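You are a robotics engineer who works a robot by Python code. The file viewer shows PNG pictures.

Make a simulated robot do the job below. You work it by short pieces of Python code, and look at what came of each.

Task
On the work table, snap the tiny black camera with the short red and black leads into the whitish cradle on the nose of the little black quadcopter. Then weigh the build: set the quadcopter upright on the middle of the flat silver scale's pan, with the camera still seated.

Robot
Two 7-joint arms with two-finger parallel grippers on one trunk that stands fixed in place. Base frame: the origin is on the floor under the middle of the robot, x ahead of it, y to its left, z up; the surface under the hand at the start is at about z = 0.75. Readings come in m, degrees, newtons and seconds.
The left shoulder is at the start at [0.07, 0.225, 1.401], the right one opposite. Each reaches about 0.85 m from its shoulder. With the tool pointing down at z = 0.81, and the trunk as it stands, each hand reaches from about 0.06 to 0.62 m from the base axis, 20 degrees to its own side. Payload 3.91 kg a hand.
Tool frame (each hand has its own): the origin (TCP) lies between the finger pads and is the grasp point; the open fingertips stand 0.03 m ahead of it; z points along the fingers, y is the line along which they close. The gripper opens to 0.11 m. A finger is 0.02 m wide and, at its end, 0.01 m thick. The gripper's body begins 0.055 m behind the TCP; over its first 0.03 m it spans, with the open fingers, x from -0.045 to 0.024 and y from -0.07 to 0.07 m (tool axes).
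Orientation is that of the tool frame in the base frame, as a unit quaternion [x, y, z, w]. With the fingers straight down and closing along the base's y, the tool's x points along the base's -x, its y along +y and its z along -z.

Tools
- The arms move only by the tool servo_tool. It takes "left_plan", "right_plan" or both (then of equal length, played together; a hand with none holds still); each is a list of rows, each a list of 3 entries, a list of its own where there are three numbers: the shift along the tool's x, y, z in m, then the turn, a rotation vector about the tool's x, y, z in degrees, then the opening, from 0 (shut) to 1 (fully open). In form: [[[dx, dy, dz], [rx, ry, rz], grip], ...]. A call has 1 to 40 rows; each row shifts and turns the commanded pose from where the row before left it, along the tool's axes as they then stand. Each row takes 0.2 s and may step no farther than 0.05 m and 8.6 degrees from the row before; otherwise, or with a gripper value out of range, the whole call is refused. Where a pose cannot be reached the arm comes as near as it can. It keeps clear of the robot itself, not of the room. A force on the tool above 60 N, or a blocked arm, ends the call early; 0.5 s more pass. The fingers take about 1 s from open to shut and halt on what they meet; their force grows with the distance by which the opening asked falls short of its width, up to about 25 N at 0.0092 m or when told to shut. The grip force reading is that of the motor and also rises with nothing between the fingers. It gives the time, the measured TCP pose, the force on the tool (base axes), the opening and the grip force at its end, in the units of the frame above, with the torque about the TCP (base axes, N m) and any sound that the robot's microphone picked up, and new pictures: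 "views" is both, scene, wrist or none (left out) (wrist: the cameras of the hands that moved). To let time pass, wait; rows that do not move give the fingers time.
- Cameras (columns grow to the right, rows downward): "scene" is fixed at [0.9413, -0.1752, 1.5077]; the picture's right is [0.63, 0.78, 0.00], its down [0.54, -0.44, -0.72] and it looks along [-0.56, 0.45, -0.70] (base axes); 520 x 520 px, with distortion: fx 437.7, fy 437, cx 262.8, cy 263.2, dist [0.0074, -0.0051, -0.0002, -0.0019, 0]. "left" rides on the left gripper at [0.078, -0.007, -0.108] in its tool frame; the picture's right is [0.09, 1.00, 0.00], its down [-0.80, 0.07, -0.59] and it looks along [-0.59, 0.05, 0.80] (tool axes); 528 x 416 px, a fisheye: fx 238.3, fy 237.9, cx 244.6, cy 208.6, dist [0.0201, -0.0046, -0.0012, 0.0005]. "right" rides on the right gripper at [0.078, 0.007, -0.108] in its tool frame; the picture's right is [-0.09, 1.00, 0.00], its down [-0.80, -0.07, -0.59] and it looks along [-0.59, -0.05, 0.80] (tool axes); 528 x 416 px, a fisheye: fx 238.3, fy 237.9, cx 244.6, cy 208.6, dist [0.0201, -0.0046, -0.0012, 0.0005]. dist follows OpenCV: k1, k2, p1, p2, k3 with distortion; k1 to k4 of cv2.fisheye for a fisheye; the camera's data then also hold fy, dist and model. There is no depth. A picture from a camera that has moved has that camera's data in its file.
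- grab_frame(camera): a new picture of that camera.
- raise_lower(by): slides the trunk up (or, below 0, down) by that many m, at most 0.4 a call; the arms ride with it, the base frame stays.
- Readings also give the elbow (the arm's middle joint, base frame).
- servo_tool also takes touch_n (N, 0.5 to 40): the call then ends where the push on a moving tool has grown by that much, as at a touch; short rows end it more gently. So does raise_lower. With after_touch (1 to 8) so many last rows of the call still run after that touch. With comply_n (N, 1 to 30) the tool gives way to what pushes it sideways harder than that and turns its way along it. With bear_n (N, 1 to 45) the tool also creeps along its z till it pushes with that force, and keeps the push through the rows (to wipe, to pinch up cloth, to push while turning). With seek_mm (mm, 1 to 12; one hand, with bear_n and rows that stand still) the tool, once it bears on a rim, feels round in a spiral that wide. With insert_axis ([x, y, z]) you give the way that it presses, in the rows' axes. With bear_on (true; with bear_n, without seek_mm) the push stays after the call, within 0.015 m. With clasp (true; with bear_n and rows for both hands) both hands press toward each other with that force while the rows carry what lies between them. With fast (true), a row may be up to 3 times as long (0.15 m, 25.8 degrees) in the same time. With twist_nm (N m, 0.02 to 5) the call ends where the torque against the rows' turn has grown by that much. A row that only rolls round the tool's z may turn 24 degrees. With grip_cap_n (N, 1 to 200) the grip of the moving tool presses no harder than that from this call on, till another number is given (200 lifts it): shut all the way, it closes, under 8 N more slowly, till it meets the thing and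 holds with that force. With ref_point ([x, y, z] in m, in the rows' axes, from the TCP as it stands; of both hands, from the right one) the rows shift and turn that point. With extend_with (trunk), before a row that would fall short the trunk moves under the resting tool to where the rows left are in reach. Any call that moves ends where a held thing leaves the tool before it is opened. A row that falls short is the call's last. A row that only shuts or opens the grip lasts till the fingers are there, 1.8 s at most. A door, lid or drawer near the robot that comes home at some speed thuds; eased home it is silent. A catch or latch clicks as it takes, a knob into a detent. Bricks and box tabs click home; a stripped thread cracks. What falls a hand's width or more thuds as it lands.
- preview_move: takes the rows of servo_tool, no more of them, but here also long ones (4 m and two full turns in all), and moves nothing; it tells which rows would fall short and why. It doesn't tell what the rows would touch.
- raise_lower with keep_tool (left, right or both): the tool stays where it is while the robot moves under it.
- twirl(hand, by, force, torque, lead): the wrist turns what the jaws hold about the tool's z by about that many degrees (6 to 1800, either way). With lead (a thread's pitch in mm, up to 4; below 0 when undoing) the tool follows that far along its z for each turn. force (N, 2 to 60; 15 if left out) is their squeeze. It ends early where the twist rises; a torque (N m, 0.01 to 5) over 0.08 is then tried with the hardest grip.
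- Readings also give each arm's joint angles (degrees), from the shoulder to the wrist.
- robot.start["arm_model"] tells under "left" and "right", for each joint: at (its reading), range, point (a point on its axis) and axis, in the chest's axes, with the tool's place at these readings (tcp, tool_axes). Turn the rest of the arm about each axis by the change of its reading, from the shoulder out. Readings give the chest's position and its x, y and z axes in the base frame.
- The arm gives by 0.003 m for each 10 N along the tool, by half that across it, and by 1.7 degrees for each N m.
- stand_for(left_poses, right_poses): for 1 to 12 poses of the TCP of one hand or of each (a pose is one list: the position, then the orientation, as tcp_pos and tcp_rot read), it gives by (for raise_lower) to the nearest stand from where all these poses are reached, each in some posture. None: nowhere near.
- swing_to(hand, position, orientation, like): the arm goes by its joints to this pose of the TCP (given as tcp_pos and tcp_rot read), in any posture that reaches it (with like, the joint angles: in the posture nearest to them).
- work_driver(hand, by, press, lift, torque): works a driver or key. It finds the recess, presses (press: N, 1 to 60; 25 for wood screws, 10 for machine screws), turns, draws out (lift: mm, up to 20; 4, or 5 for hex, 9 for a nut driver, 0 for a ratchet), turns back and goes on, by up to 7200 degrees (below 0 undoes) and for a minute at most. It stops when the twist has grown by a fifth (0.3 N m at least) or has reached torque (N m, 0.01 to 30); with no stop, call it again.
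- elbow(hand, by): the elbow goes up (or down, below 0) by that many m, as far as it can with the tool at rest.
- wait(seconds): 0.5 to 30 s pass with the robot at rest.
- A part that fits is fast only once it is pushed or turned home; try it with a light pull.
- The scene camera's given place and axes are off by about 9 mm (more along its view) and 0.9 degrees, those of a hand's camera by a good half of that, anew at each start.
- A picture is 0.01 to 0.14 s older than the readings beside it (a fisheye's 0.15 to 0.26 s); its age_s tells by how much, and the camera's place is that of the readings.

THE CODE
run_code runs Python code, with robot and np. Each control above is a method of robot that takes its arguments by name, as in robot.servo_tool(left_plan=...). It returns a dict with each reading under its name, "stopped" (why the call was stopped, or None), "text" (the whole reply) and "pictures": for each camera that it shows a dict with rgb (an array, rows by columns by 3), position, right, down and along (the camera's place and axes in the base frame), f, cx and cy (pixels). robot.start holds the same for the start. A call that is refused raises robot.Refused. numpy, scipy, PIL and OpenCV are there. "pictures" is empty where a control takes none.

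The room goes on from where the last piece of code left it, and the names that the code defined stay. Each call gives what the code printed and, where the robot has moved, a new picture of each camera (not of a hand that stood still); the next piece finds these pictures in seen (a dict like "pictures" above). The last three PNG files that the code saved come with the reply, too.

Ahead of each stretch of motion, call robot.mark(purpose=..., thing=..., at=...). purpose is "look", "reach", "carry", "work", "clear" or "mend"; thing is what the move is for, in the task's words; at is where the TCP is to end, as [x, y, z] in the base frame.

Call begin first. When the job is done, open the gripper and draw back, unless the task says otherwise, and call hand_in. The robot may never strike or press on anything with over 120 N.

Request:
begin()

```text
The code runs in /workdir/runs/start0.
time: 0.0
left_tcp_pos: [0.3676, 0.4544, 1.0169]
left_tcp_rot: [-0.001, 1.0, -0.002, -0.001]
left_contact_force: [0.1, 0.5, -0.7]
left_wrist_torque: [0.0, 0.03, 0.03]
left_finger_gap: 0.1099
left_grip_force: 0.1
left_joint angles: [19.7, 83.5, -37.6, 101.8, -73.7, -9.6, 103.6]
left_elbow: [0.1012, 0.5213, 1.3646]
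right_tcp_pos: [0.4423, -0.0055, 0.9906]
right_tcp_rot: [0.0, 1.0, -0.001, 0.0]
right_contact_force: [-0.1, -0.7, 0.3]
right_wrist_torque: [0.01, 0.01, -0.03]
right_finger_gap: 0.1101
right_grip_force: 0.2
right_joint angles: [10.3, -4.0, -33.0, 93.7, 8.8, -104.6, 24.6]
right_elbow: [0.141, -0.1939, 1.1065]
trunk travel left (down, up): [-0.896, 0.044]
chest position: [0.0039, 0.0033, 1.4022]
chest axes: [[1.0, 0.0004, -0.003], [-0.0004, 1.0, -0.0022], [0.003, 0.0022, 1.0]]
at 0 s; pictures: scene, right, left
```

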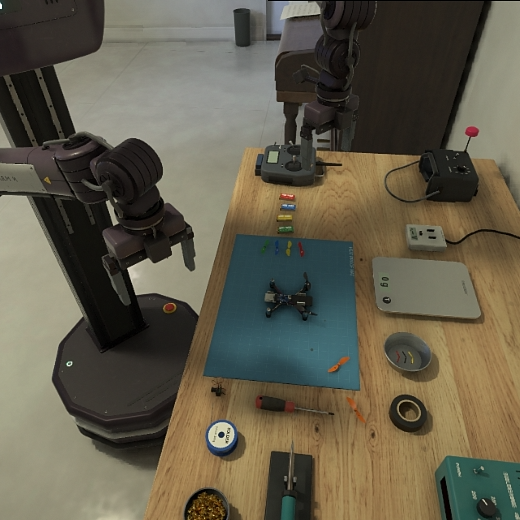

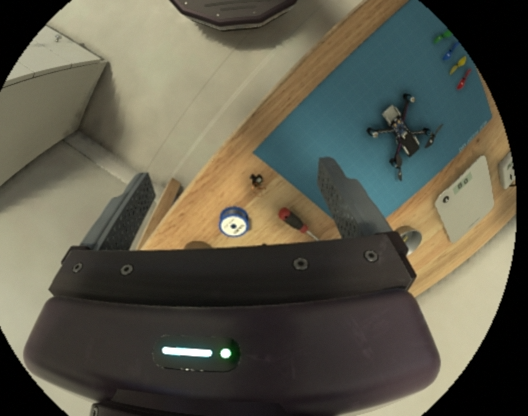

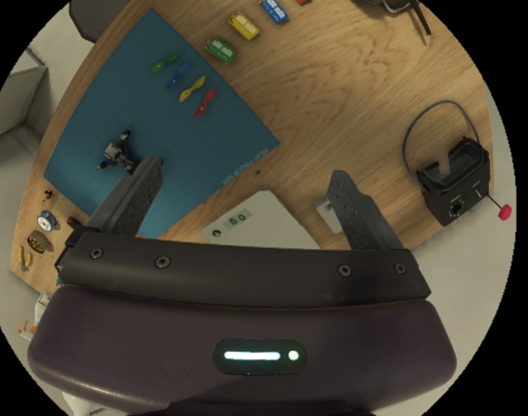

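```python
import cv2, numpy as np
from PIL import Image
from scipy.spatial.transform import Rotation as R
S=robot.start
print(S.keys())
P=S['pictures']
for k,v in P.items():
    print(k,{a:(b if a!='rgb' else b.shape) for a,b in v.items()})
def crop(p,c,r,s,name,k=8):
    im=p['rgb'] if isinstance(p,dict) else p
    x0=max(0,int(c-s));y0=max(0,int(r-s))
    o=im[y0:y0+2*s,x0:x0+2*s]
    o=cv2.resize(o,None,fx=k,fy=k,interpolation=cv2.INTER_CUBIC)
    Image.fromarray(o).save(name); print(name,x0,y0,k)
crop(P['scene'],290,300,50,'a.png')
crop(P['scene'],222,392,25,'b.png',16)
crop(P['right'],400,135,55,'c.png')
print(S['arm_model'])
```

```text
dict_keys(['stopped', 'text', 'time', 'left_tcp_pos', 'left_tcp_rot', 'left_contact_force', 'left_wrist_torque', 'left_finger_gap', 'left_grip_force', 'left_joint angles', 'left_elbow', 'right_tcp_pos', 'right_tcp_rot', 'right_contact_force', 'right_wrist_torque', 'right_finger_gap', 'right_grip_force', 'right_joint angles', 'right_elbow', 'trunk travel left (down, up)', 'chest position', 'chest axes', 'pictures', 'arm_model'])
scene {'position': array([ 0.9413, -0.1752,  1.5077]), 'right': array([0.6276, 0.7786, 0.    ]), 'down': array([ 0.5428, -0.4375, -0.7169]), 'along': array([-0.5582,  0.4499, -0.6972]), 'f': 437.7, 'cx': 262.8, 'cy': 263.2, 'fy': 437.0, 'dist': array([ 0.0074, -0.0051, -0.0002, -0.0019,  0.    ]), 'model': 'radial', 'age_s': 0.052, 'rgb': (520, 520, 3)}
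right {'position': array([0.3657, 0.0034, 1.0989]), 'right': array([ 0.0871,  0.9962, -0.0011]), 'down': array([ 0.8018, -0.0695,  0.5936]), 'along': array([ 0.5912, -0.0527, -0.8048]), 'f': 238.3, 'cx': 244.6, 'cy': 208.6, 'fy': 237.9, 'dist': array([ 0.0201, -0.0046, -0.0012,  0.0005]), 'model': 'fisheye', 'age_s': 0.216, 'rgb': (416, 528, 3)}
left {'position': array([0.2909, 0.4464, 1.1243]), 'right': array([-0.0893,  0.9961, -0.0013]), 'down': array([0.8016, 0.0726, 0.5934]), 'along': array([ 0.5911,  0.0519, -0.8049]), 'f': 238.3, 'cx': 244.6, 'cy': 208.6, 'fy': 237.9, 'dist': array([ 0.0201, -0.0046, -0.0012,  0.0005]), 'model': 'fisheye', 'age_s': 0.229, 'rgb': (416, 528, 3)}
a.png 240 250 8
b.png 197 367 16
c.png 345 80 8
{'left': {'at': [19.73, 83.55, -37.59, 101.82, -73.73, -9.61, 103.61], 'range': [[-66.0, 170.0], [-23.0, 147.0], [-147.0, 147.0], [2.0, 144.0], [-84.0, 84.0], [-115.0, 115.0], [-172.0, 172.0]], 'point': [[0.0658, 0.1519, 0.0007], [0.0658, 0.2219, 0.0009], [0.0693, 0.3113, -0.0084], [0.0963, 0.5187, -0.0362], [0.3641, 0.4609, -0.1172], [0.3615, 0.4489, -0.1912], [0.3618, 0.4491, -0.2462]], 'axis': [[0.0, -1.0, -0.0022], [0.9403, -0.0008, 0.3404], [-0.0383, -0.9939, 0.1035], [-0.3057, -0.087, -0.9482], [-0.2324, -0.9589, 0.1629], [-0.972, 0.2349, -0.0037], [-0.0046, -0.0032, 1.0]], 'slides': [False, False, False, False, False, False, False], 'tcp': [0.3624, 0.4496, -0.3812], 'tool_axes': [[-1.0, -0.0004, -0.0046], [-0.0004, 1.0, 0.0032], [0.0046, 0.0032, -1.0]]}, 'right': {'at': [10.29, -4.03, -32.98, 93.71, 8.77, -104.56, 24.61], 'range': [[-66.0, 170.0], [-23.0, 147.0], [-147.0, 147.0], [2.0, 144.0], [-84.0, 84.0], [-115.0, 115.0], [-172.0, 172.0]], 'point': [[0.0658, -0.1581, 0.0], [0.0658, -0.2281, -0.0001], [0.0821, -0.2216, -0.0884], [0.1365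, -0.1956, -0.2905], [0.3705, -0.0404, -0.2374], [0.4364, -0.0102, -0.2181], [0.4367, -0.0101, -0.2731]], 'axis': [[0.0, -1.0, -0.0022], [-0.9834, 0.0004, -0.1816], [0.1811, 0.0724, -0.9808], [0.546, -0.8369, 0.039], [0.2337, 0.1073, -0.9664], [0.4169, -0.9089, -0.0002], [0.0053, 0.0026, -1.0]], 'slides': [False, False, False, False, False, False, False], 'tcp': [0.4374, -0.0097, -0.4081], 'tool_axes': [[-1.0, -0.0005, -0.0053], [-0.0006, 1.0, 0.0026], [0.0053, 0.0026, -1.0]]}}
at 0 s; pictures: a.png, b.png, c.png
```

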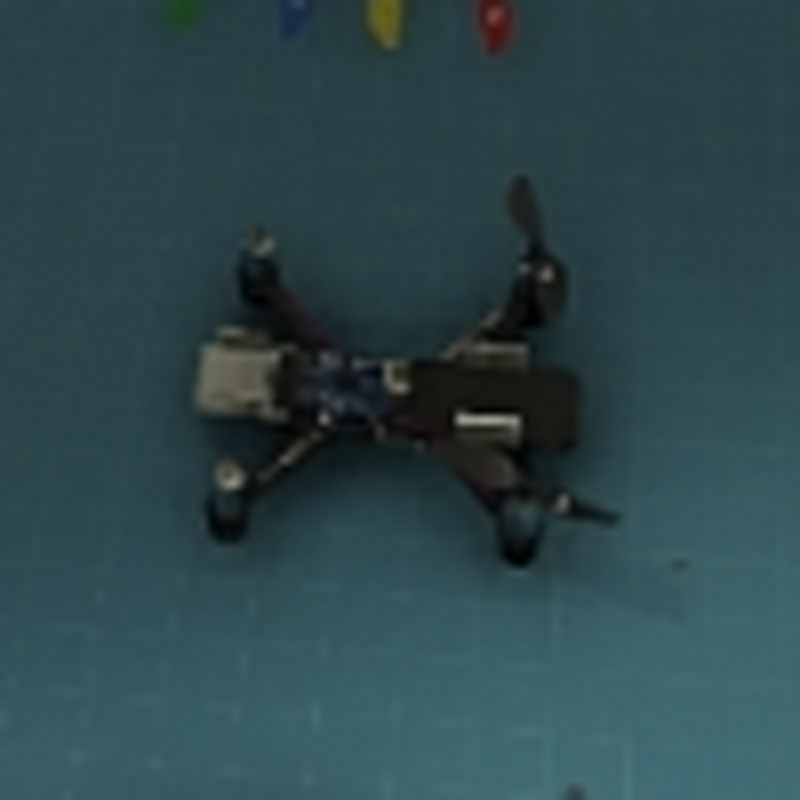

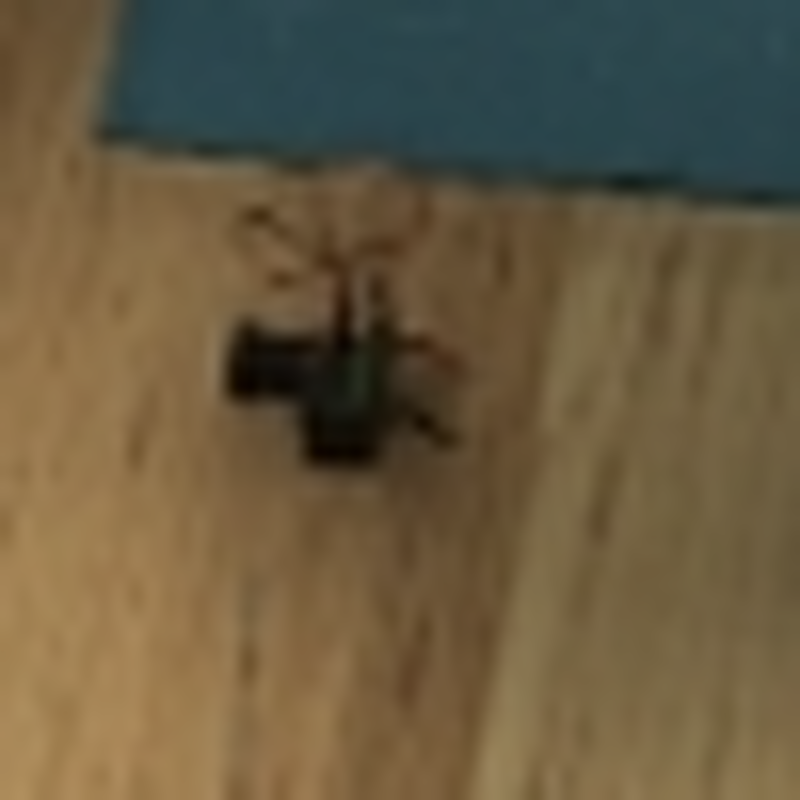

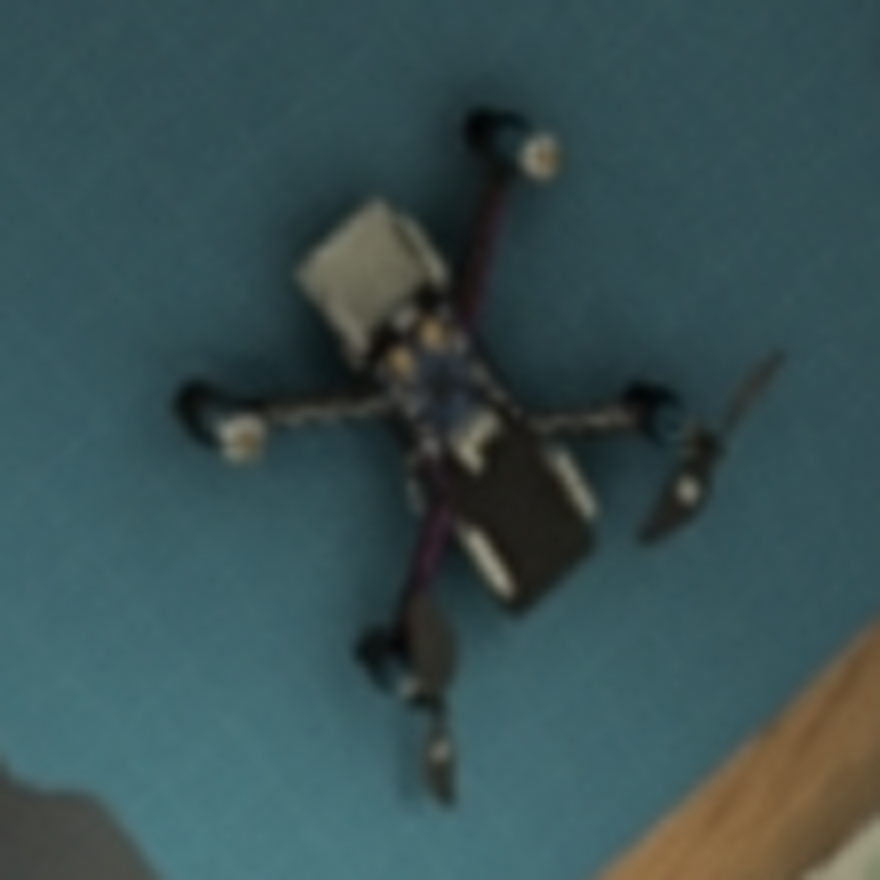

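```python
def ray(p,c,r):
    K=np.array([[p['f'],0,p['cx']],[0,p['fy'],p['cy']],[0,0,1.]])
    pt=np.array([[[c,r]]],float)
    if p['model']=='fisheye': u=cv2.fisheye.undistortPoints(pt,K,np.array(p['dist'],float))[0,0]
    else: u=cv2.undistortPoints(pt,K,np.array(p['dist'],float))[0,0]
    d=np.array(p['right'])*u[0]+np.array(p['down'])*u[1]+np.array(p['along'])
    return np.array(p['position'],float),d/np.linalg.norm(d)
def onz(p,c,r,z):
    o,d=ray(p,c,r); return o+d*(z-o[2])/d[2]
def tri(*obs):
    A=np.zeros((3,3));b=np.zeros(3);rs=[ray(*x) for x in obs]
    for o,d in rs:
        M=np.eye(3)-np.outer(d,d);A+=M;b+=M@o
    X=np.linalg.solve(A,b)
    return X,[round(float(np.linalg.norm(np.cross(X-o,d))),4) for o,d in rs]
def proj(p,X):
    X=np.atleast_2d(np.array(X,float))
    K=np.array([[p['f'],0,p['cx']],[0,p['fy'],p['cy']],[0,0,1.]])
    M=np.array([p['right'],p['down'],p['along']])
    Y=(X-p['position'])@M.T
    if p['model']=='fisheye': u=cv2.fisheye.projectPoints(Y[None],np.zeros(3),np.zeros(3),K,np.array(p['dist'],float))[0]
    else: u=cv2.projectPoints(Y,np.zeros(3),np.zeros(3),K,np.array(p['dist'],float))[0]
    return u.reshape(-1,2)
np.set_printoptions(precision=4,suppress=True,linewidth=150)
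def px(x0,y0,k,c,r): return (x0+(c+.5)/k-.5,y0+(r+.5)/k-.5)
sc,ri,le=P['scene'],P['right'],P['left']
print('motor FL',tri((sc,*px(240,250,8,229,472)),(ri,*px(345,80,8,241,439))))
print('motor FR',tri((sc,*px(240,250,8,260,243)),(ri,*px(345,80,8,541,157))))
print('cradle',tri((sc,*px(240,250,8,240,380)),(ri,*px(345,80,8,368,272))))
print('mat corner',tri((sc,*px(197,367,16,98,135)),(ri,254,152)))
print('cam',tri((sc,*px(197,367,16,345,400)),(ri,258,181)))
for c,r in [(236,236),(353,241),(359,389),(204,376)]: print('mat',onz(sc,c,r,.75))
for c,r in [(373,258),(465,262),(482,319),(374,313)]: print('scale',onz(sc,c,r,.765))
crop(ri,258,181,20,'a.png',20)
crop(le,120,152,40,'b.png',10)
crop(sc,428,285,70,'c.png',6)
```

```text
motor FL (array([0.4796, 0.2025, 0.7805]), [0.0111, 0.0111])
motor FR (array([0.4181, 0.2667, 0.7763]), [0.0102, 0.0102])
cradle (array([0.4476, 0.2342, 0.7671]), [0.0103, 0.0103])
mat corner (array([0.5108, 0.0129, 0.7608]), [0.0083, 0.0083])
cam (array([0.5607, 0.0155, 0.7639]), [0.0078, 0.0078])
mat [0.2094 0.3234 0.75  ]
mat [0.418  0.5503 0.75  ]
mat [0.7201 0.2401 0.75  ]
mat [0.5098 0.0247 0.75  ]
scale [0.5029 0.5272 0.765 ]
scale [0.6536 0.6914 0.765 ]
scale [0.7774 0.5634 0.765 ]
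scale [0.6203 0.395  0.765 ]
a.png 238 161 20
b.png 80 112 10
c.png 358 215 6
at 0 s; pictures: a.png, b.png, c.png
```

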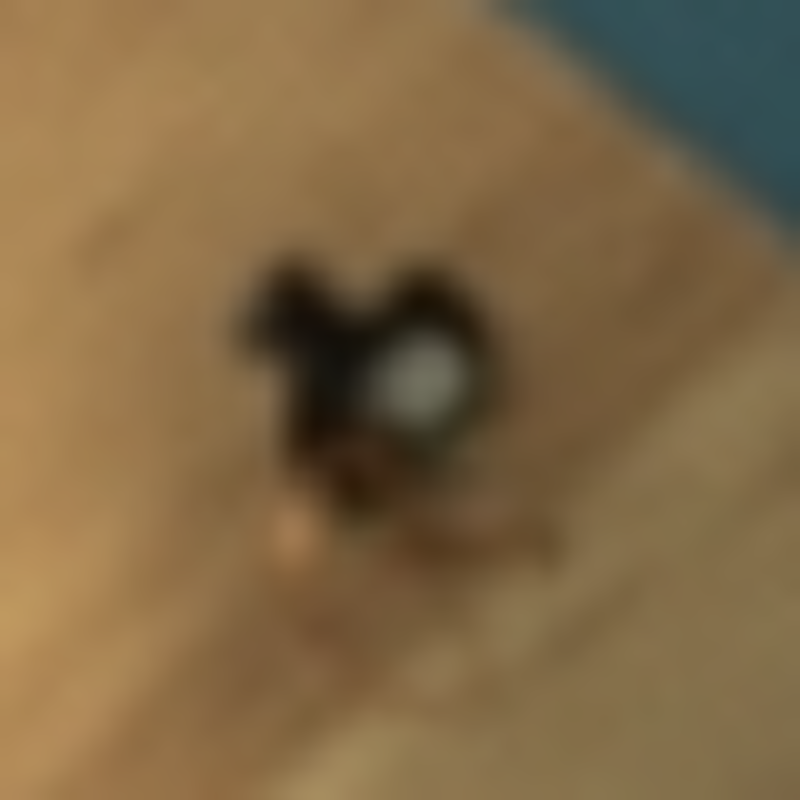

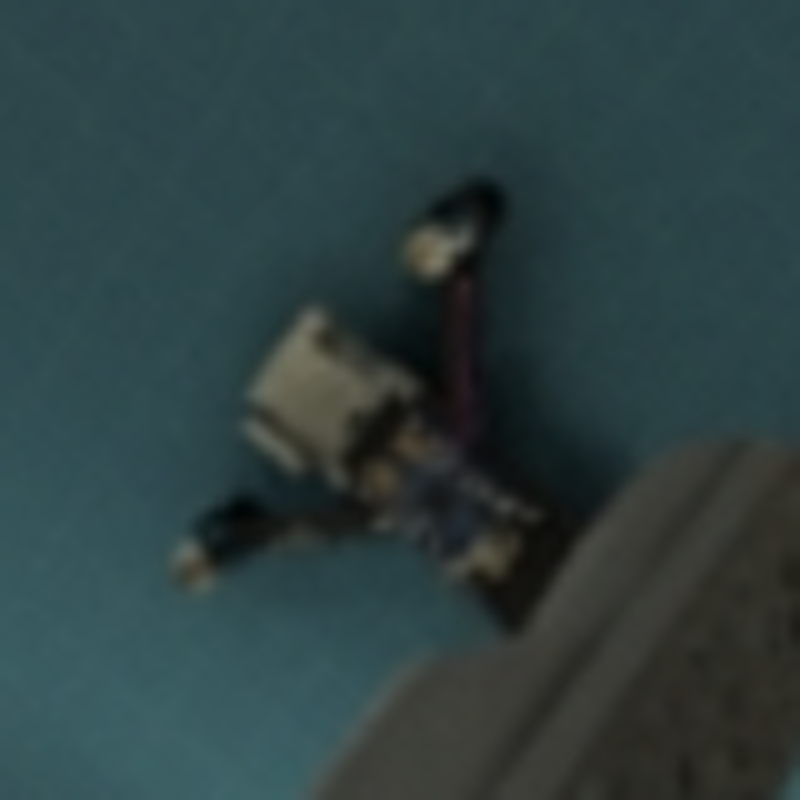

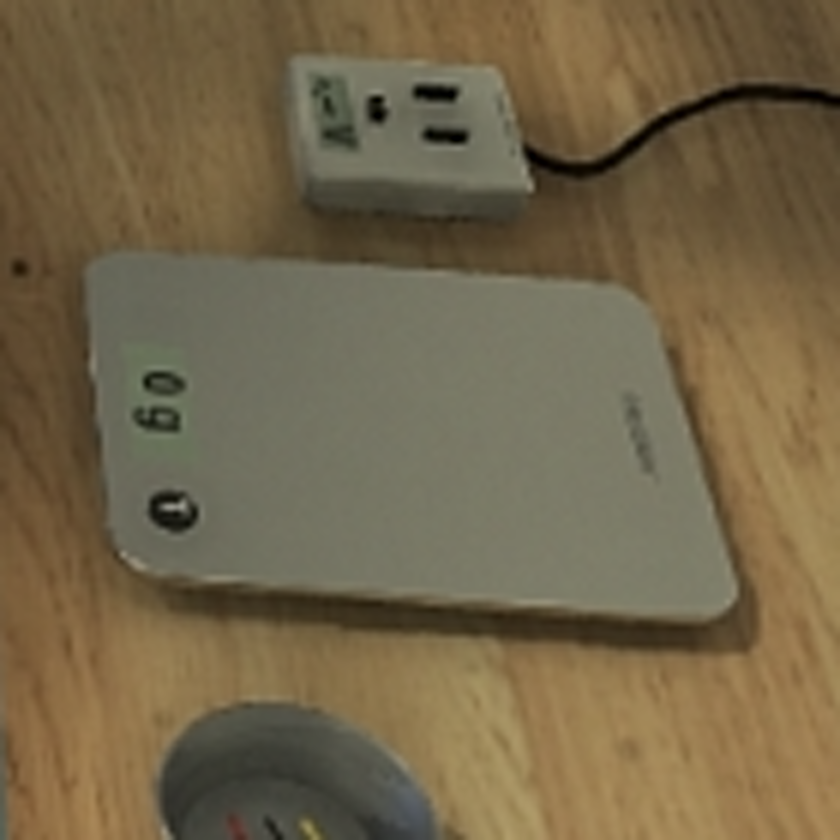

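```python
def head(a,b): d=a-b; return np.degrees(np.arctan2(d[1],d[0])),np.linalg.norm(d)
a=onz(sc,*px(197,367,16,230,360),.76);b=onz(sc,*px(197,367,16,345,380),.76);print(a,b,head(a,b))
a=onz(ri,*px(238,161,20,268,290),.76);b=onz(ri,*px(238,161,20,375,385),.76);print(a,b,head(a,b))
a=onz(ri,*px(345,80,8,340,238),.76);b=onz(ri,*px(345,80,8,555,575),.765);print(a,b,head(a,b))
print('FL',tri((le,*px(80,112,10,193,565)),(ri,*px(345,80,8,241,439))))
print('FR',tri((le,*px(80,112,10,428,255)),(ri,*px(345,80,8,541,157))))
print('mat',tri((le,44,176),(ri,254,152)))
def down(yaw): return R.from_euler('z',yaw,degrees=True)*R.from_quat([0,1,0,0])
def pose(p,r): return [float(x) for x in p]+[float(x) for x in r.as_quat()]
print(robot.stand_for(right_poses=[pose([.56,.015,.785],down(45)),pose([.45,.235,.79],down(45)),pose([.45,.235,.86],down(45))])['text'])
print(robot.stand_for(left_poses=[pose([.48,.27,.785],down(45)),pose([.64,.545,.80],down(45)),pose([.64,.545,.86],down(45))])['text'])
print(robot.stand_for(right_poses=[pose([.56,.015,.785],down(-45)),pose([.45,.235,.79],down(-45)),pose([.45,.235,.86],down(-45))])['text'])
```

```text
[0.5471 0.0168 0.76  ] [0.5578 0.0258 0.76  ] (np.float64(-139.6980588953628), np.float64(0.014009708400022554))
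[ 0.5485 -0.0028  0.76  ] [0.558  0.0053 0.76  ] (np.float64(-139.80072667488943), np.float64(0.01246942235522102))
[0.4422 0.2188 0.76  ] [0.5125 0.2877 0.765 ] (np.float64(-135.57888594606123), np.float64(0.09851469526961174))
FL (array([0.4805, 0.1938, 0.7734]), [0.0001, 0.0001])
FR (array([0.4193, 0.2554, 0.7746]), [0.0005, 0.0005])
mat (array([0.5157, 0.0051, 0.7466]), [0.0013, 0.0013])
by: None
by: None
by: None
at 0 s; pictures: scene
```

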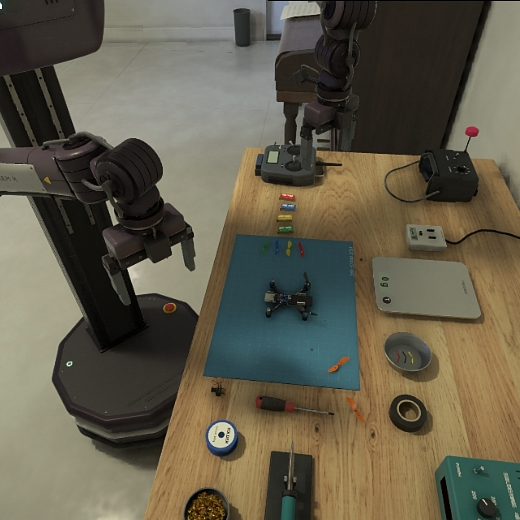

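```python
for h in ['right','left']:
  for nm,p in [('cam',[.56,.005,.785]),('cradle',[.45,.225,.79]),('cradle hi',[.45,.225,.85]),('drone',[.48,.26,.785]),('scale',[.64,.535,.80]),('scale hi',[.64,.535,.85])]:
    out=[]
    for yaw in [45,-45,135,-135]:
        out.append(robot.stand_for(**{h+'_poses':[pose(p,down(yaw))]})['text'])
    print(h,nm,out)
```

```text
right cam ['by: -0.4', 'by: -0.3', 'by: -0.4', 'by: -0.4']
right cradle ['by: None', 'by: None', 'by: None', 'by: None']
right cradle hi ['by: None', 'by: None', 'by: None', 'by: None']
right drone ['by: None', 'by: None', 'by: None', 'by: None']
right scale ['by: None', 'by: None', 'by: None', 'by: None']
right scale hi ['by: None', 'by: None', 'by: None', 'by: None']
left cam ['by: -0.5', 'by: -0.4', 'by: -0.4', 'by: -0.4']
left cradle ['by: -0.1', 'by: -0.1', 'by: -0.1', 'by: -0.1']
left cradle hi ['by: 0.0', 'by: 0.0', 'by: 0.0', 'by: 0.0']
left drone ['by: -0.1', 'by: -0.1', 'by: -0.1', 'by: -0.1']
left scale ['by: None', 'by: None', 'by: None', 'by: None']
left scale hi ['by: None', 'by: None', 'by: None', 'by: None']
at 0 s; pictures: scene
```

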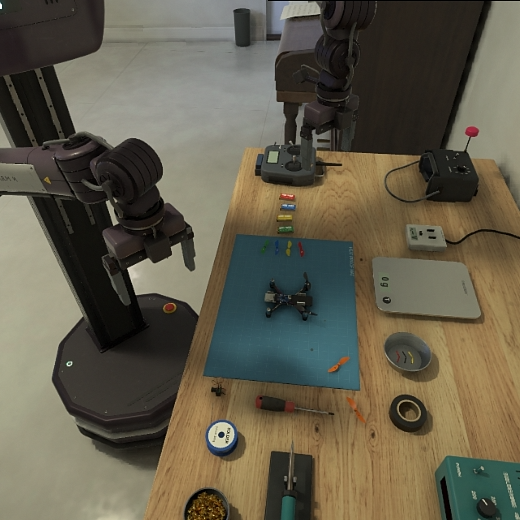

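```python
from scipy.optimize import least_squares
AM=S['arm_model']; CH0=np.array(S['chest position']); CA=np.array(S['chest axes'])
def fk(h,q,dz=0,pts=False):
    m=AM[h]; Rm=np.eye(3); t=np.zeros(3); J=[]
    for i in range(7):
        a=np.array(m['axis'][i]);a/=np.linalg.norm(a);p=np.array(m['point'][i])
        J.append(Rm@p+t)
        Ri=R.from_rotvec(a*np.radians(q[i]-m['at'][i])).as_matrix()
        t=Rm@(p-Ri@p)+t; Rm=Rm@Ri
    c=CH0+[0,0,dz]
    p=CA.T@(Rm@np.array(m['tcp'])+t)+c
    Rt=CA.T@Rm@np.array(m['tool_axes']).T
    if pts: return p,Rt,np.array(J)@CA+c
    return p,Rt
print(fk('left',S['left_joint angles'],pts=True))
def ik(h,p,r,dz,q0,margin=3,w=1e-5):
    lo,hi=np.array(AM[h]['range']).T; q0=np.clip(q0,lo+margin+.01,hi-margin-.01)
    def f(q):
        a,b=fk(h,q,dz); return np.r_[a-p,0.2*(R.from_matrix(b)*r.inv()).as_rotvec(),w*(q-q0)]
    s=least_squares(f,q0,bounds=(lo+margin,hi-margin),max_nfev=80)
    return s.x,np.linalg.norm(s.fun[:6])
q0=np.array(S['left_joint angles'])
for dz in [-.1,-.15,-.2,-.25,-.3,-.4]:
    for nm,p,r in [('cam40',[.558,.005,.785],down(40)),('cam-50',[.558,.005,.785],down(-50)),('crad',[.45,.225,.79],down(45))]:
        q,e=ik('left',np.array(p),r,dz,q0); print(dz,nm,q.round(),round(e,4),fk('left',q,dz,True)[2][3])
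    for t in [10,20,30]:
        r=R.from_rotvec(np.radians(t)*np.array([.707,-.707,0]))*down(45)
        q,e=ik('left',np.array([.64,.535,.78])-.025*r.as_matrix()[:,2],r,dz,q0); print(dz,'scale',t,q.round(),round(e,4))
```

```text
(array([0.3649, 0.4519, 1.0185]), array([[-1.    , -0.0007,  0.0013],
       [-0.0007,  1.    ,  0.    ],
       [-0.0013,  0.    , -1.    ]]), array([[0.0696, 0.1552, 1.4024],
       [0.0696, 0.2252, 1.4024],
       [0.0731, 0.3146, 1.3928],
       [0.1   , 0.5219, 1.3643],
       [0.3675, 0.464 , 1.2825],
       [0.3646, 0.4518, 1.2085],
       [0.3648, 0.4518, 1.1535]]))
-0.1 cam40 [ 46.  -8. -34.  29. -47. -65. 114.] 0.0 [0.2925 0.1725 1.1077]
-0.1 cam-50 [ 53.  -9. -46.  20. -56. -52.  37.] 0.0 [0.3126 0.1631 1.1366]
-0.1 crad [ 32.  36. -49.  78. -77. -41. 155.] 0.0 [0.2141 0.3906 1.0971]
-0.1 scale 10 [ 56.  24.  11.   7.  -0. -53.  20.] 0.0212
-0.1 scale 20 [ 54.  23.   4.   7.  -3. -46.  28.] 0.0005
-0.1 scale 30 [ 48.  35. -49.  27. -31. -31.  93.] 0.0
-0.15 cam40 [ 49.  -6. -35.  34. -66. -66. 133.] 0.0 [0.3051 0.1817 1.0706]
-0.15 cam-50 [ 62.  -6. -68.  28. -73. -34.  63.] 0.0 [0.334  0.1757 1.1182]
-0.15 crad [ 44.  43. -62.  87. -81. -31. 168.] 0.0 [0.2383 0.4159 1.0926]
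-0.15 scale 10 [ 60.  25.  10.   7.  -0. -60.  20.] 0.0042
-0.15 scale 20 [ 55.  34. -33.  20. -43. -41.  82.] 0.0
-0.15 scale 30 [ 48.  42. -48.  42. -39. -37. 100.] 0.0
-0.2 cam40 [ 67.  -2. -73.  38. -81. -27. 164.] 0.0 [0.3469 0.1949 1.0904]
-0.2 cam-50 [ 67.  -2. -73.  38. -81. -27.  75.] 0.0 [0.347  0.195  1.0904]
-0.2 crad [ 51.  49. -66.  94. -81. -23. 169.] 0.018 [0.2391 0.4386 1.0754]
-0.2 scale 10 [ 61.  30.  -4.  13. -34. -64.  54.] 0.0
-0.2 scale 20 [ 58.  39. -41.  30. -56. -40.  97.] 0.0
-0.2 scale 30 [ 49.  47. -45.  50. -48. -41. 106.] 0.0
-0.25 cam40 [ 78.  -2. -89.  41. -81.  -7. 169.] 0.0177 [0.3617 0.1952 1.0881]
-0.25 cam-50 [ 79.   1. -93.  49. -81.  -6.  88.] 0.0 [0.3645 0.2096 1.096 ]
-0.25 crad [ 61.  54. -72.  98. -81. -14. 169.] 0.0348 [0.2411 0.4558 1.0638]
-0.25 scale 10 [ 65.  33. -10.  16. -51. -65.  70.] 0.0
-0.25 scale 20 [ 62.  43. -42.  36. -65. -41. 104.] 0.0
-0.25 scale 30 [ 52.  50. -42.  55. -56. -44. 110.] 0.0
-0.3 cam40 [  88.   -6. -105.   38.  -81.   15.  169.] 0.0339 [0.3655 0.1739 1.0882]
-0.3 cam-50 [  89.    2. -100.   56.  -81.    5.   94.] 0.0 [0.3699 0.2166 1.0926]
-0.3 crad [ 76.  57. -83. 101. -81.  -3. 169.] 0.0482 [0.2462 0.465  1.0609]
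-0.3 scale 10 [ 71.  35. -12.  16. -62. -67.  79.] 0.0
-0.3 scale 20 [ 67.  45. -44.  38. -73. -42. 109.] 0.0
-0.3 scale 30 [ 56.  51. -41.  58. -65. -46. 115.] 0.0
-0.4 cam40 [ 105.  -19. -139.   32.  -81.   58.  169.] 0.0451 [0.3434 0.1161 1.0615]
-0.4 cam-50 [ 106.    2. -109.   62.  -81.   23.  100.] 0.0 [0.3604 0.2156 1.0778]
-0.4 crad [ 114.   52. -114.  101.  -81.   22.  169.] 0.0631 [0.2561 0.4489 1.0769]
-0.4 scale 10 [ 101.   27. -144.   16.  -73.   44.  130.] 0.0022
-0.4 scale 20 [ 94.  47. -85.  40. -81. -16. 125.] 0.0
-0.4 scale 30 [ 71.  53. -47.  57. -81. -45. 123.] 0.0
at 0 s; pictures: none, as the robot has not moved
```

```python
last=S
def cur(h,st=None):
    st=st or last
    return np.array(st[h+'_tcp_pos'],float),R.from_quat(st[h+'_tcp_rot'])
def rows(p0,r0,way,step=.03,ang=6,ease=True):
    out=[]
    for p1,r1,g in way:
        p1=np.array(p1,float); dr=(r0.inv()*r1).as_rotvec()
        n=int(max(1,np.ceil(np.linalg.norm(p1-p0)/step),np.ceil(np.degrees(np.linalg.norm(dr))/ang)))
        pp,rr=p0,r0
        for i in range(1,n+1):
            s=i/n
            p=p0+(p1-p0)*s; r=r0*R.from_rotvec(dr*s)
            out.append([[float(x) for x in rr.inv().apply(p-pp)],[float(x) for x in np.degrees((rr.inv()*r).as_rotvec())],float(g)])
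            pp,rr=p,r
        p0,r0=p1,r1
    return out
def tilt(t,yaw=45): return R.from_rotvec(np.radians(t)*np.array([.7071,-.7071,0]))*down(yaw)
p0,r0=cur('left')
for dz in [.1,.15,.2]:
  for nm,p,r in [('cam40',[.558,.005,.785],down(40)),('cam-50',[.558,.005,.785],down(-50)),('cam-140',[.558,.005,.785],down(-140)),('crad',[.45,.225,.79],down(45)),('scale20',[.634,.529,.80],tilt(20)),('scale30',[.631,.526,.80],tilt(30))]:
    print(dz,nm,robot.preview_move(left_plan=rows(p0,r0,[(np.array(p)+[0,0,dz],r,1)]))['text'])
```

```text
0.1 cam40 every row is in reach
0.1 cam-50 every row is in reach
0.1 cam-140 every row is in reach
0.1 crad every row is in reach
0.1 scale20 every row is in reach
0.1 scale30 every row is in reach
0.15 cam40 every row is in reach
0.15 cam-50 every row is in reach
0.15 cam-140 every row is in reach
0.15 crad every row is in reach
0.15 scale20 every row is in reach
0.15 scale30 every row is in reach
0.2 cam40 left hand would fall short: row 14, 15, 16, 17 (row 14: the arm would meet the other arm; short by 0.009 m and 1.0 degrees; another posture of the arm reaches the last pose; with extend_with the robot looks for a place from which the rows are in reach)
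0.2 cam-50 every row is in reach
0.2 cam-140 every row is in reach
0.2 crad left hand would fall short: row 9 (row 9: joint 5, 7 at its end (1 is at the shoulder); short by 0.016 m and 3.0 degrees; another posture of the arm reaches the last pose; with extend_with the robot looks for a place from which the rows are in reach)
0.2 scale20 every row is in reach
0.2 scale30 every row is in reach
at 0 s; pictures: scene
```

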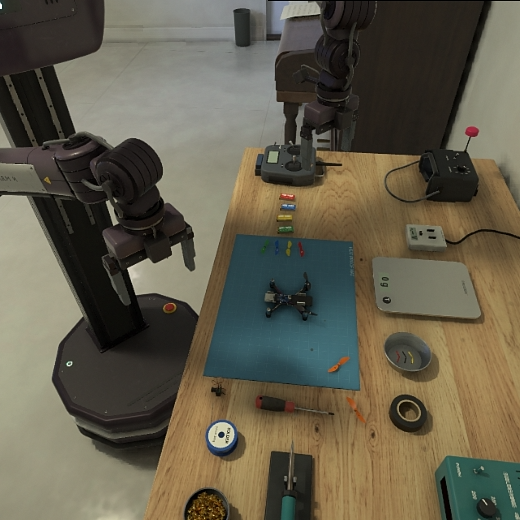

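```python
LOG=[]
def keep(st,tag,cams=('left','right','scene'),n=1):
    global last
    last=st
    e={'tag':tag,'st':{k:v for k,v in st.items() if k!='pictures'}}
    for c in cams:
        fr=[robot.grab_frame(camera=c)['pictures'][c] for i in range(n)]
        p=dict(fr[-1]); p['rgb']=np.mean([f['rgb'].astype(float) for f in fr],0).round().astype(np.uint8); p['flt']=np.mean([f['rgb'].astype(np.float32) for f in fr],0); e[c]=p
    LOG.append(e); return e
LOG.append({'tag':'start','st':S,**P})
robot.mark(purpose='reach',thing='tiny black camera',at=[0.3676,0.4544,0.897])
st=robot.raise_lower(by=-0.12); print(st['text'])
e=keep(st,'low')
c=proj(e['right'],[.558,.005,.762])[0];crop(e['right'],*c,25,'a.png',16)
```

```text
time: 2.0
left_tcp_pos: [0.3669, 0.4529, 0.8975]
left_tcp_rot: [-0.001, 1.0, -0.002, -0.001]
left_contact_force: [-0.8, -0.3, -0.5]
left_wrist_torque: [0.01, 0.01, 0.01]
left_finger_gap: 0.1099
left_grip_force: 0.0
left_joint angles: [19.7, 83.6, -37.6, 101.8, -73.8, -9.5, 103.6]
left_elbow: [0.0995, 0.5228, 1.2425]
right_tcp_pos: [0.4431, -0.0049, 0.8711]
right_tcp_rot: [0.0, 1.0, -0.002, -0.001]
right_contact_force: [1.3, 0.6, -0.6]
right_wrist_torque: [-0.01, 0.03, 0.02]
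right_finger_gap: 0.1101
right_grip_force: 0.1
right_joint angles: [10.4, -4.0, -33.2, 93.6, 9.2, -104.7, 24.3]
right_elbow: [0.1387, -0.1944, 0.9895]
trunk travel left (down, up): [-0.776, 0.164]
chest position: [0.0029, 0.0041, 1.2821]
chest axes: [[1.0, 0.0, -0.0028], [0.0, 1.0, -0.0021], [0.0028, 0.0021, 1.0]]
a.png 236 203 16
at 2 s; pictures: scene, right, left, a.png
```

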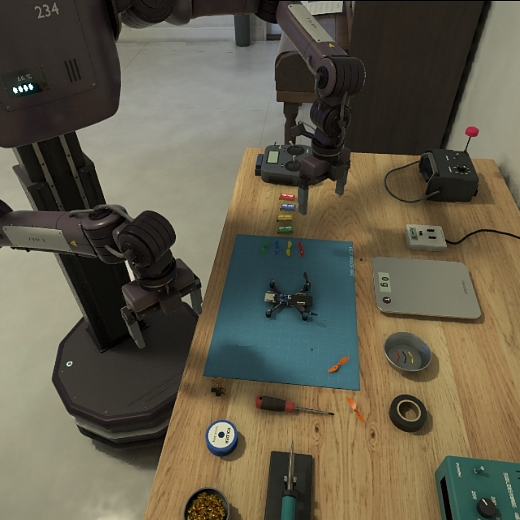

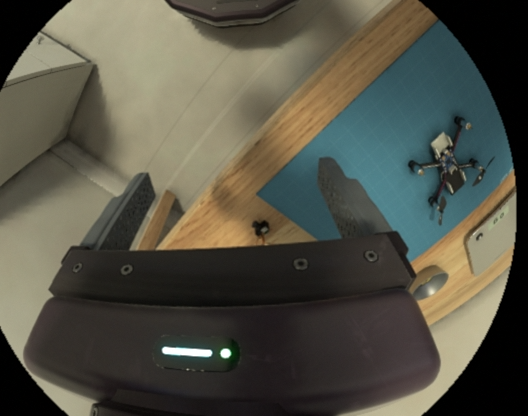

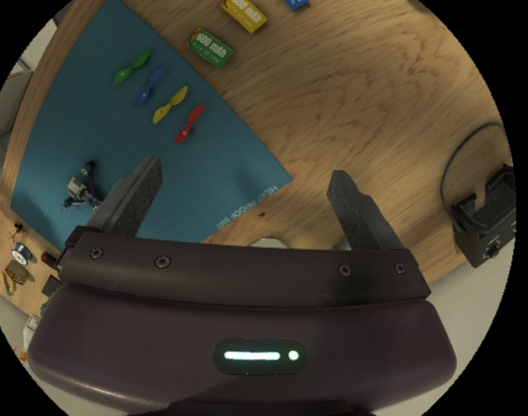

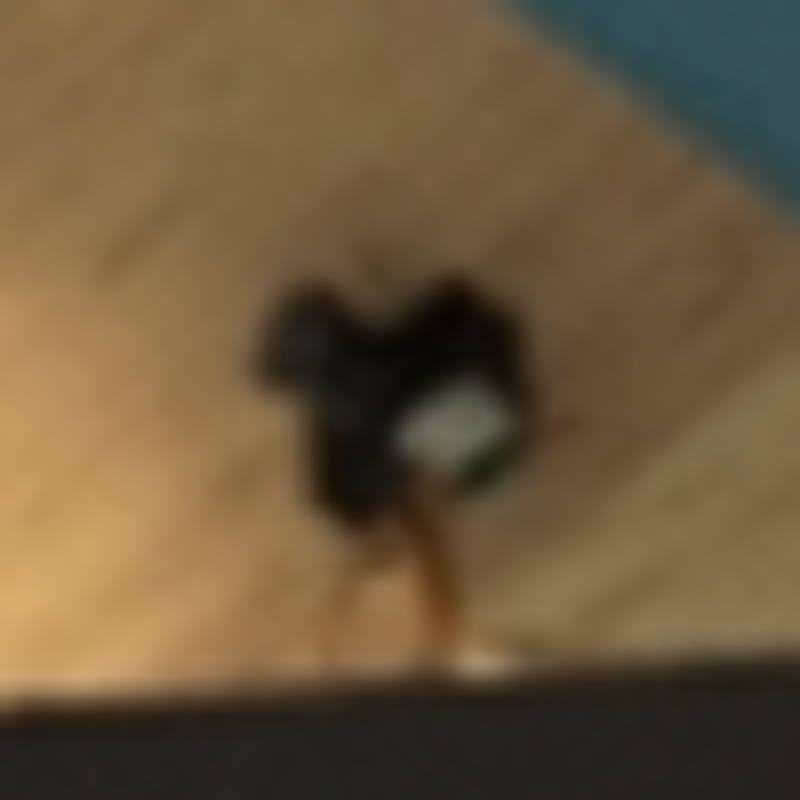

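```python
def smooth(p0,r0,p1,r1,g0,g1,n):
    out=[];p1=np.array(p1,float);dr=(r0.inv()*r1).as_rotvec();pp,rr=p0,r0
    for i in range(1,n+1):
        u=i/n; s=.5*u+.5*(3*u*u-2*u**3)
        p=p0+(p1-p0)*s;r=r0*R.from_rotvec(dr*s)
        out.append([[float(x) for x in rr.inv().apply(p-pp)],[float(x) for x in np.degrees((rr.inv()*r).as_rotvec())],float(g0+(g1-g0)*u)])
        pp,rr=p,r
    return out
pl=smooth(*cur('left'),[.447,.222,.828],down(42),1,.6,11)
print(robot.preview_move(left_plan=pl)['text'])
robot.mark(purpose='reach',thing='tiny black camera',at=[.447,.222,.828])
st=robot.servo_tool(left_plan=pl);print(st['text'])
e=keep(st,'overcradle',n=6)
c=proj(e['left'],[.45,.225,.76])[0];crop(e['left'],*c,30,'a.png',14);crop(e['left'],c[0],c[1]+30,80,'b.png',6)
```

```text
every row is in reach
time: 5.2
left_tcp_pos: [0.4466, 0.2218, 0.8255]
left_tcp_rot: [-0.356, 0.934, 0.002, 0.001]
left_contact_force: [-0.2, -0.5, 1.1]
left_wrist_torque: [0.0, -0.01, 0.01]
left_finger_gap: 0.0662
left_grip_force: 0.0
left_joint angles: [49.1, 44.8, -68.8, 90.3, -79.9, -28.2, 169.4]
left_elbow: [0.2457, 0.4202, 1.1369]
right_tcp_pos: [0.4425, -0.0059, 0.8702]
right_tcp_rot: [0.0, 1.0, -0.002, -0.001]
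right_contact_force: [0.1, 0.1, 0.7]
right_wrist_torque: [0.03, 0.0, -0.01]
right_finger_gap: 0.1101
right_grip_force: 0.0
right_joint angles: [10.5, -4.0, -33.4, 93.8, 9.2, -104.8, 24.5]
right_elbow: [0.1415, -0.1916, 0.9912]
left joints allow a turn about the tool's z of: [360.0, 0.0]
trunk travel left (down, up): [-0.776, 0.164]
chest position: [0.0041, 0.0016, 1.2812]
chest axes: [[1.0, 0.0, -0.0037], [0.0, 1.0, -0.0012], [0.0037, 0.0012, 1.0]]
a.png 215 132 14
b.png 165 112 6
at 5 s; pictures: scene, left, a.png, b.png
```

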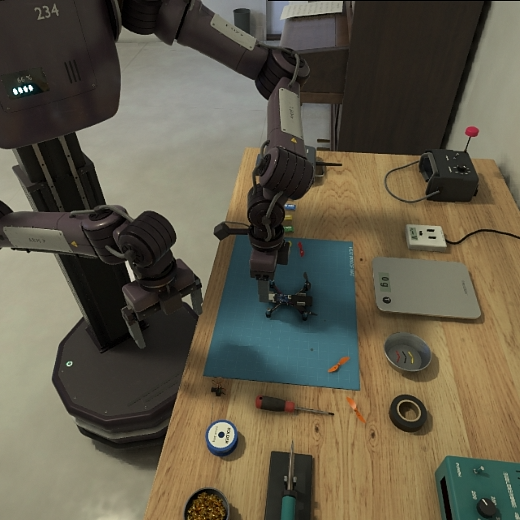

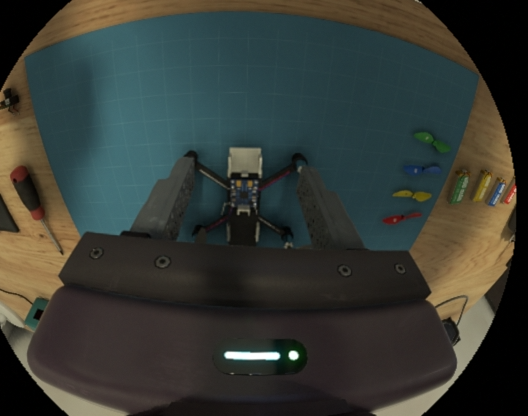

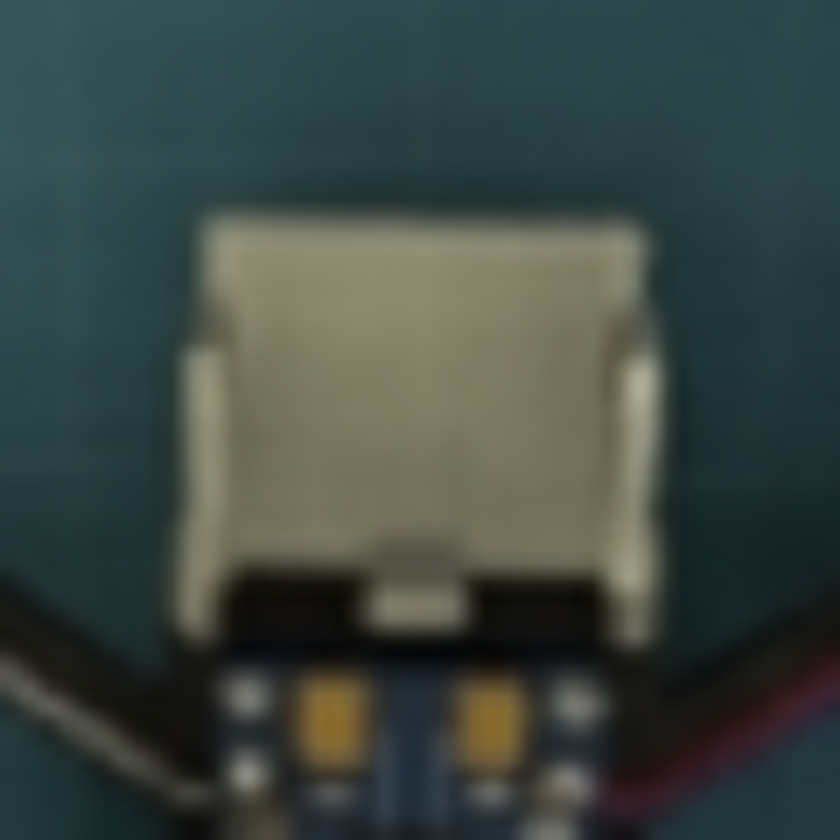

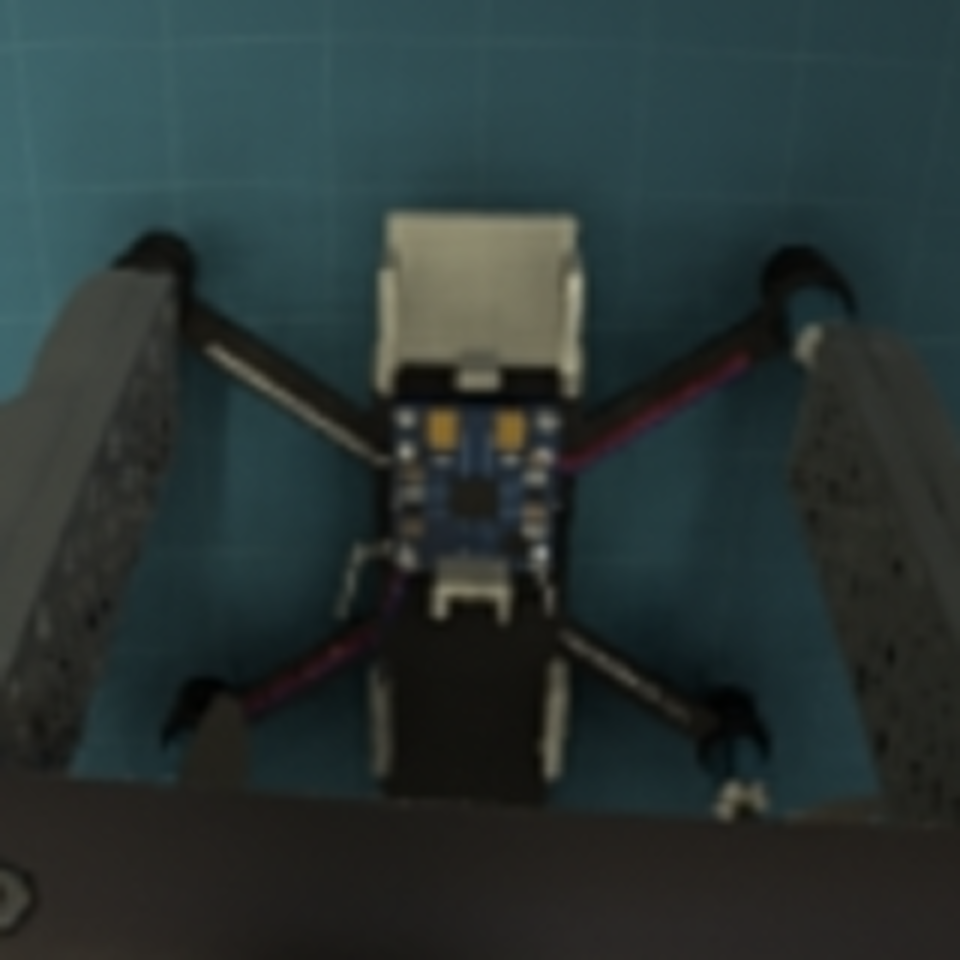

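```python
def enh(p,c,r,s,k,g=.6,sharp=0.8):
    im=p.get('flt',p['rgb']).astype(np.float32)/255
    im=cv2.copyMakeBorder(im,100,100,100,100,cv2.BORDER_CONSTANT)
    x0=int(c-s);y0=int(r-s)
    o=im[y0+100:y0+100+2*s,x0+100:x0+100+2*s]
    o=o+sharp*(o-cv2.GaussianBlur(o,(0,0),1.0))
    o=cv2.resize(o,None,fx=k,fy=k,interpolation=cv2.INTER_CUBIC)
    print('crop',x0,y0,k)
    return (np.clip(o,0,1)**g*255).astype(np.uint8),(x0,y0,k)
def show(p,X,s,k,name,**kw):
    o,m=enh(p,*proj(p,X)[0],s,k,**kw);Image.fromarray(o).save(name);return m
show(e['left'],[.558,.005,.765],20,20,'a.png')
show(e['right'],[.46,.235,.765],35,12,'b.png')
o=[enh(L[c],*proj(L[c],X)[0],16,14)[0] for L,c,X in [(LOG[1],'left',[.45,.225,.76]),(LOG[0],'left',[.45,.225,.76]),(LOG[0],'scene',[.445,.243,.76]),(e,'scene',[.555,.026,.765])]]
Image.fromarray(np.vstack([np.hstack(o[:2]),np.hstack(o[2:])])).save('c.png')
```

```text
crop -14 81 20
crop 408 117 12
crop 62 168 14
crop 97 134 14
crop 253 284 14
crop 201 371 14
at 5 s; pictures: a.png, b.png, c.png
```

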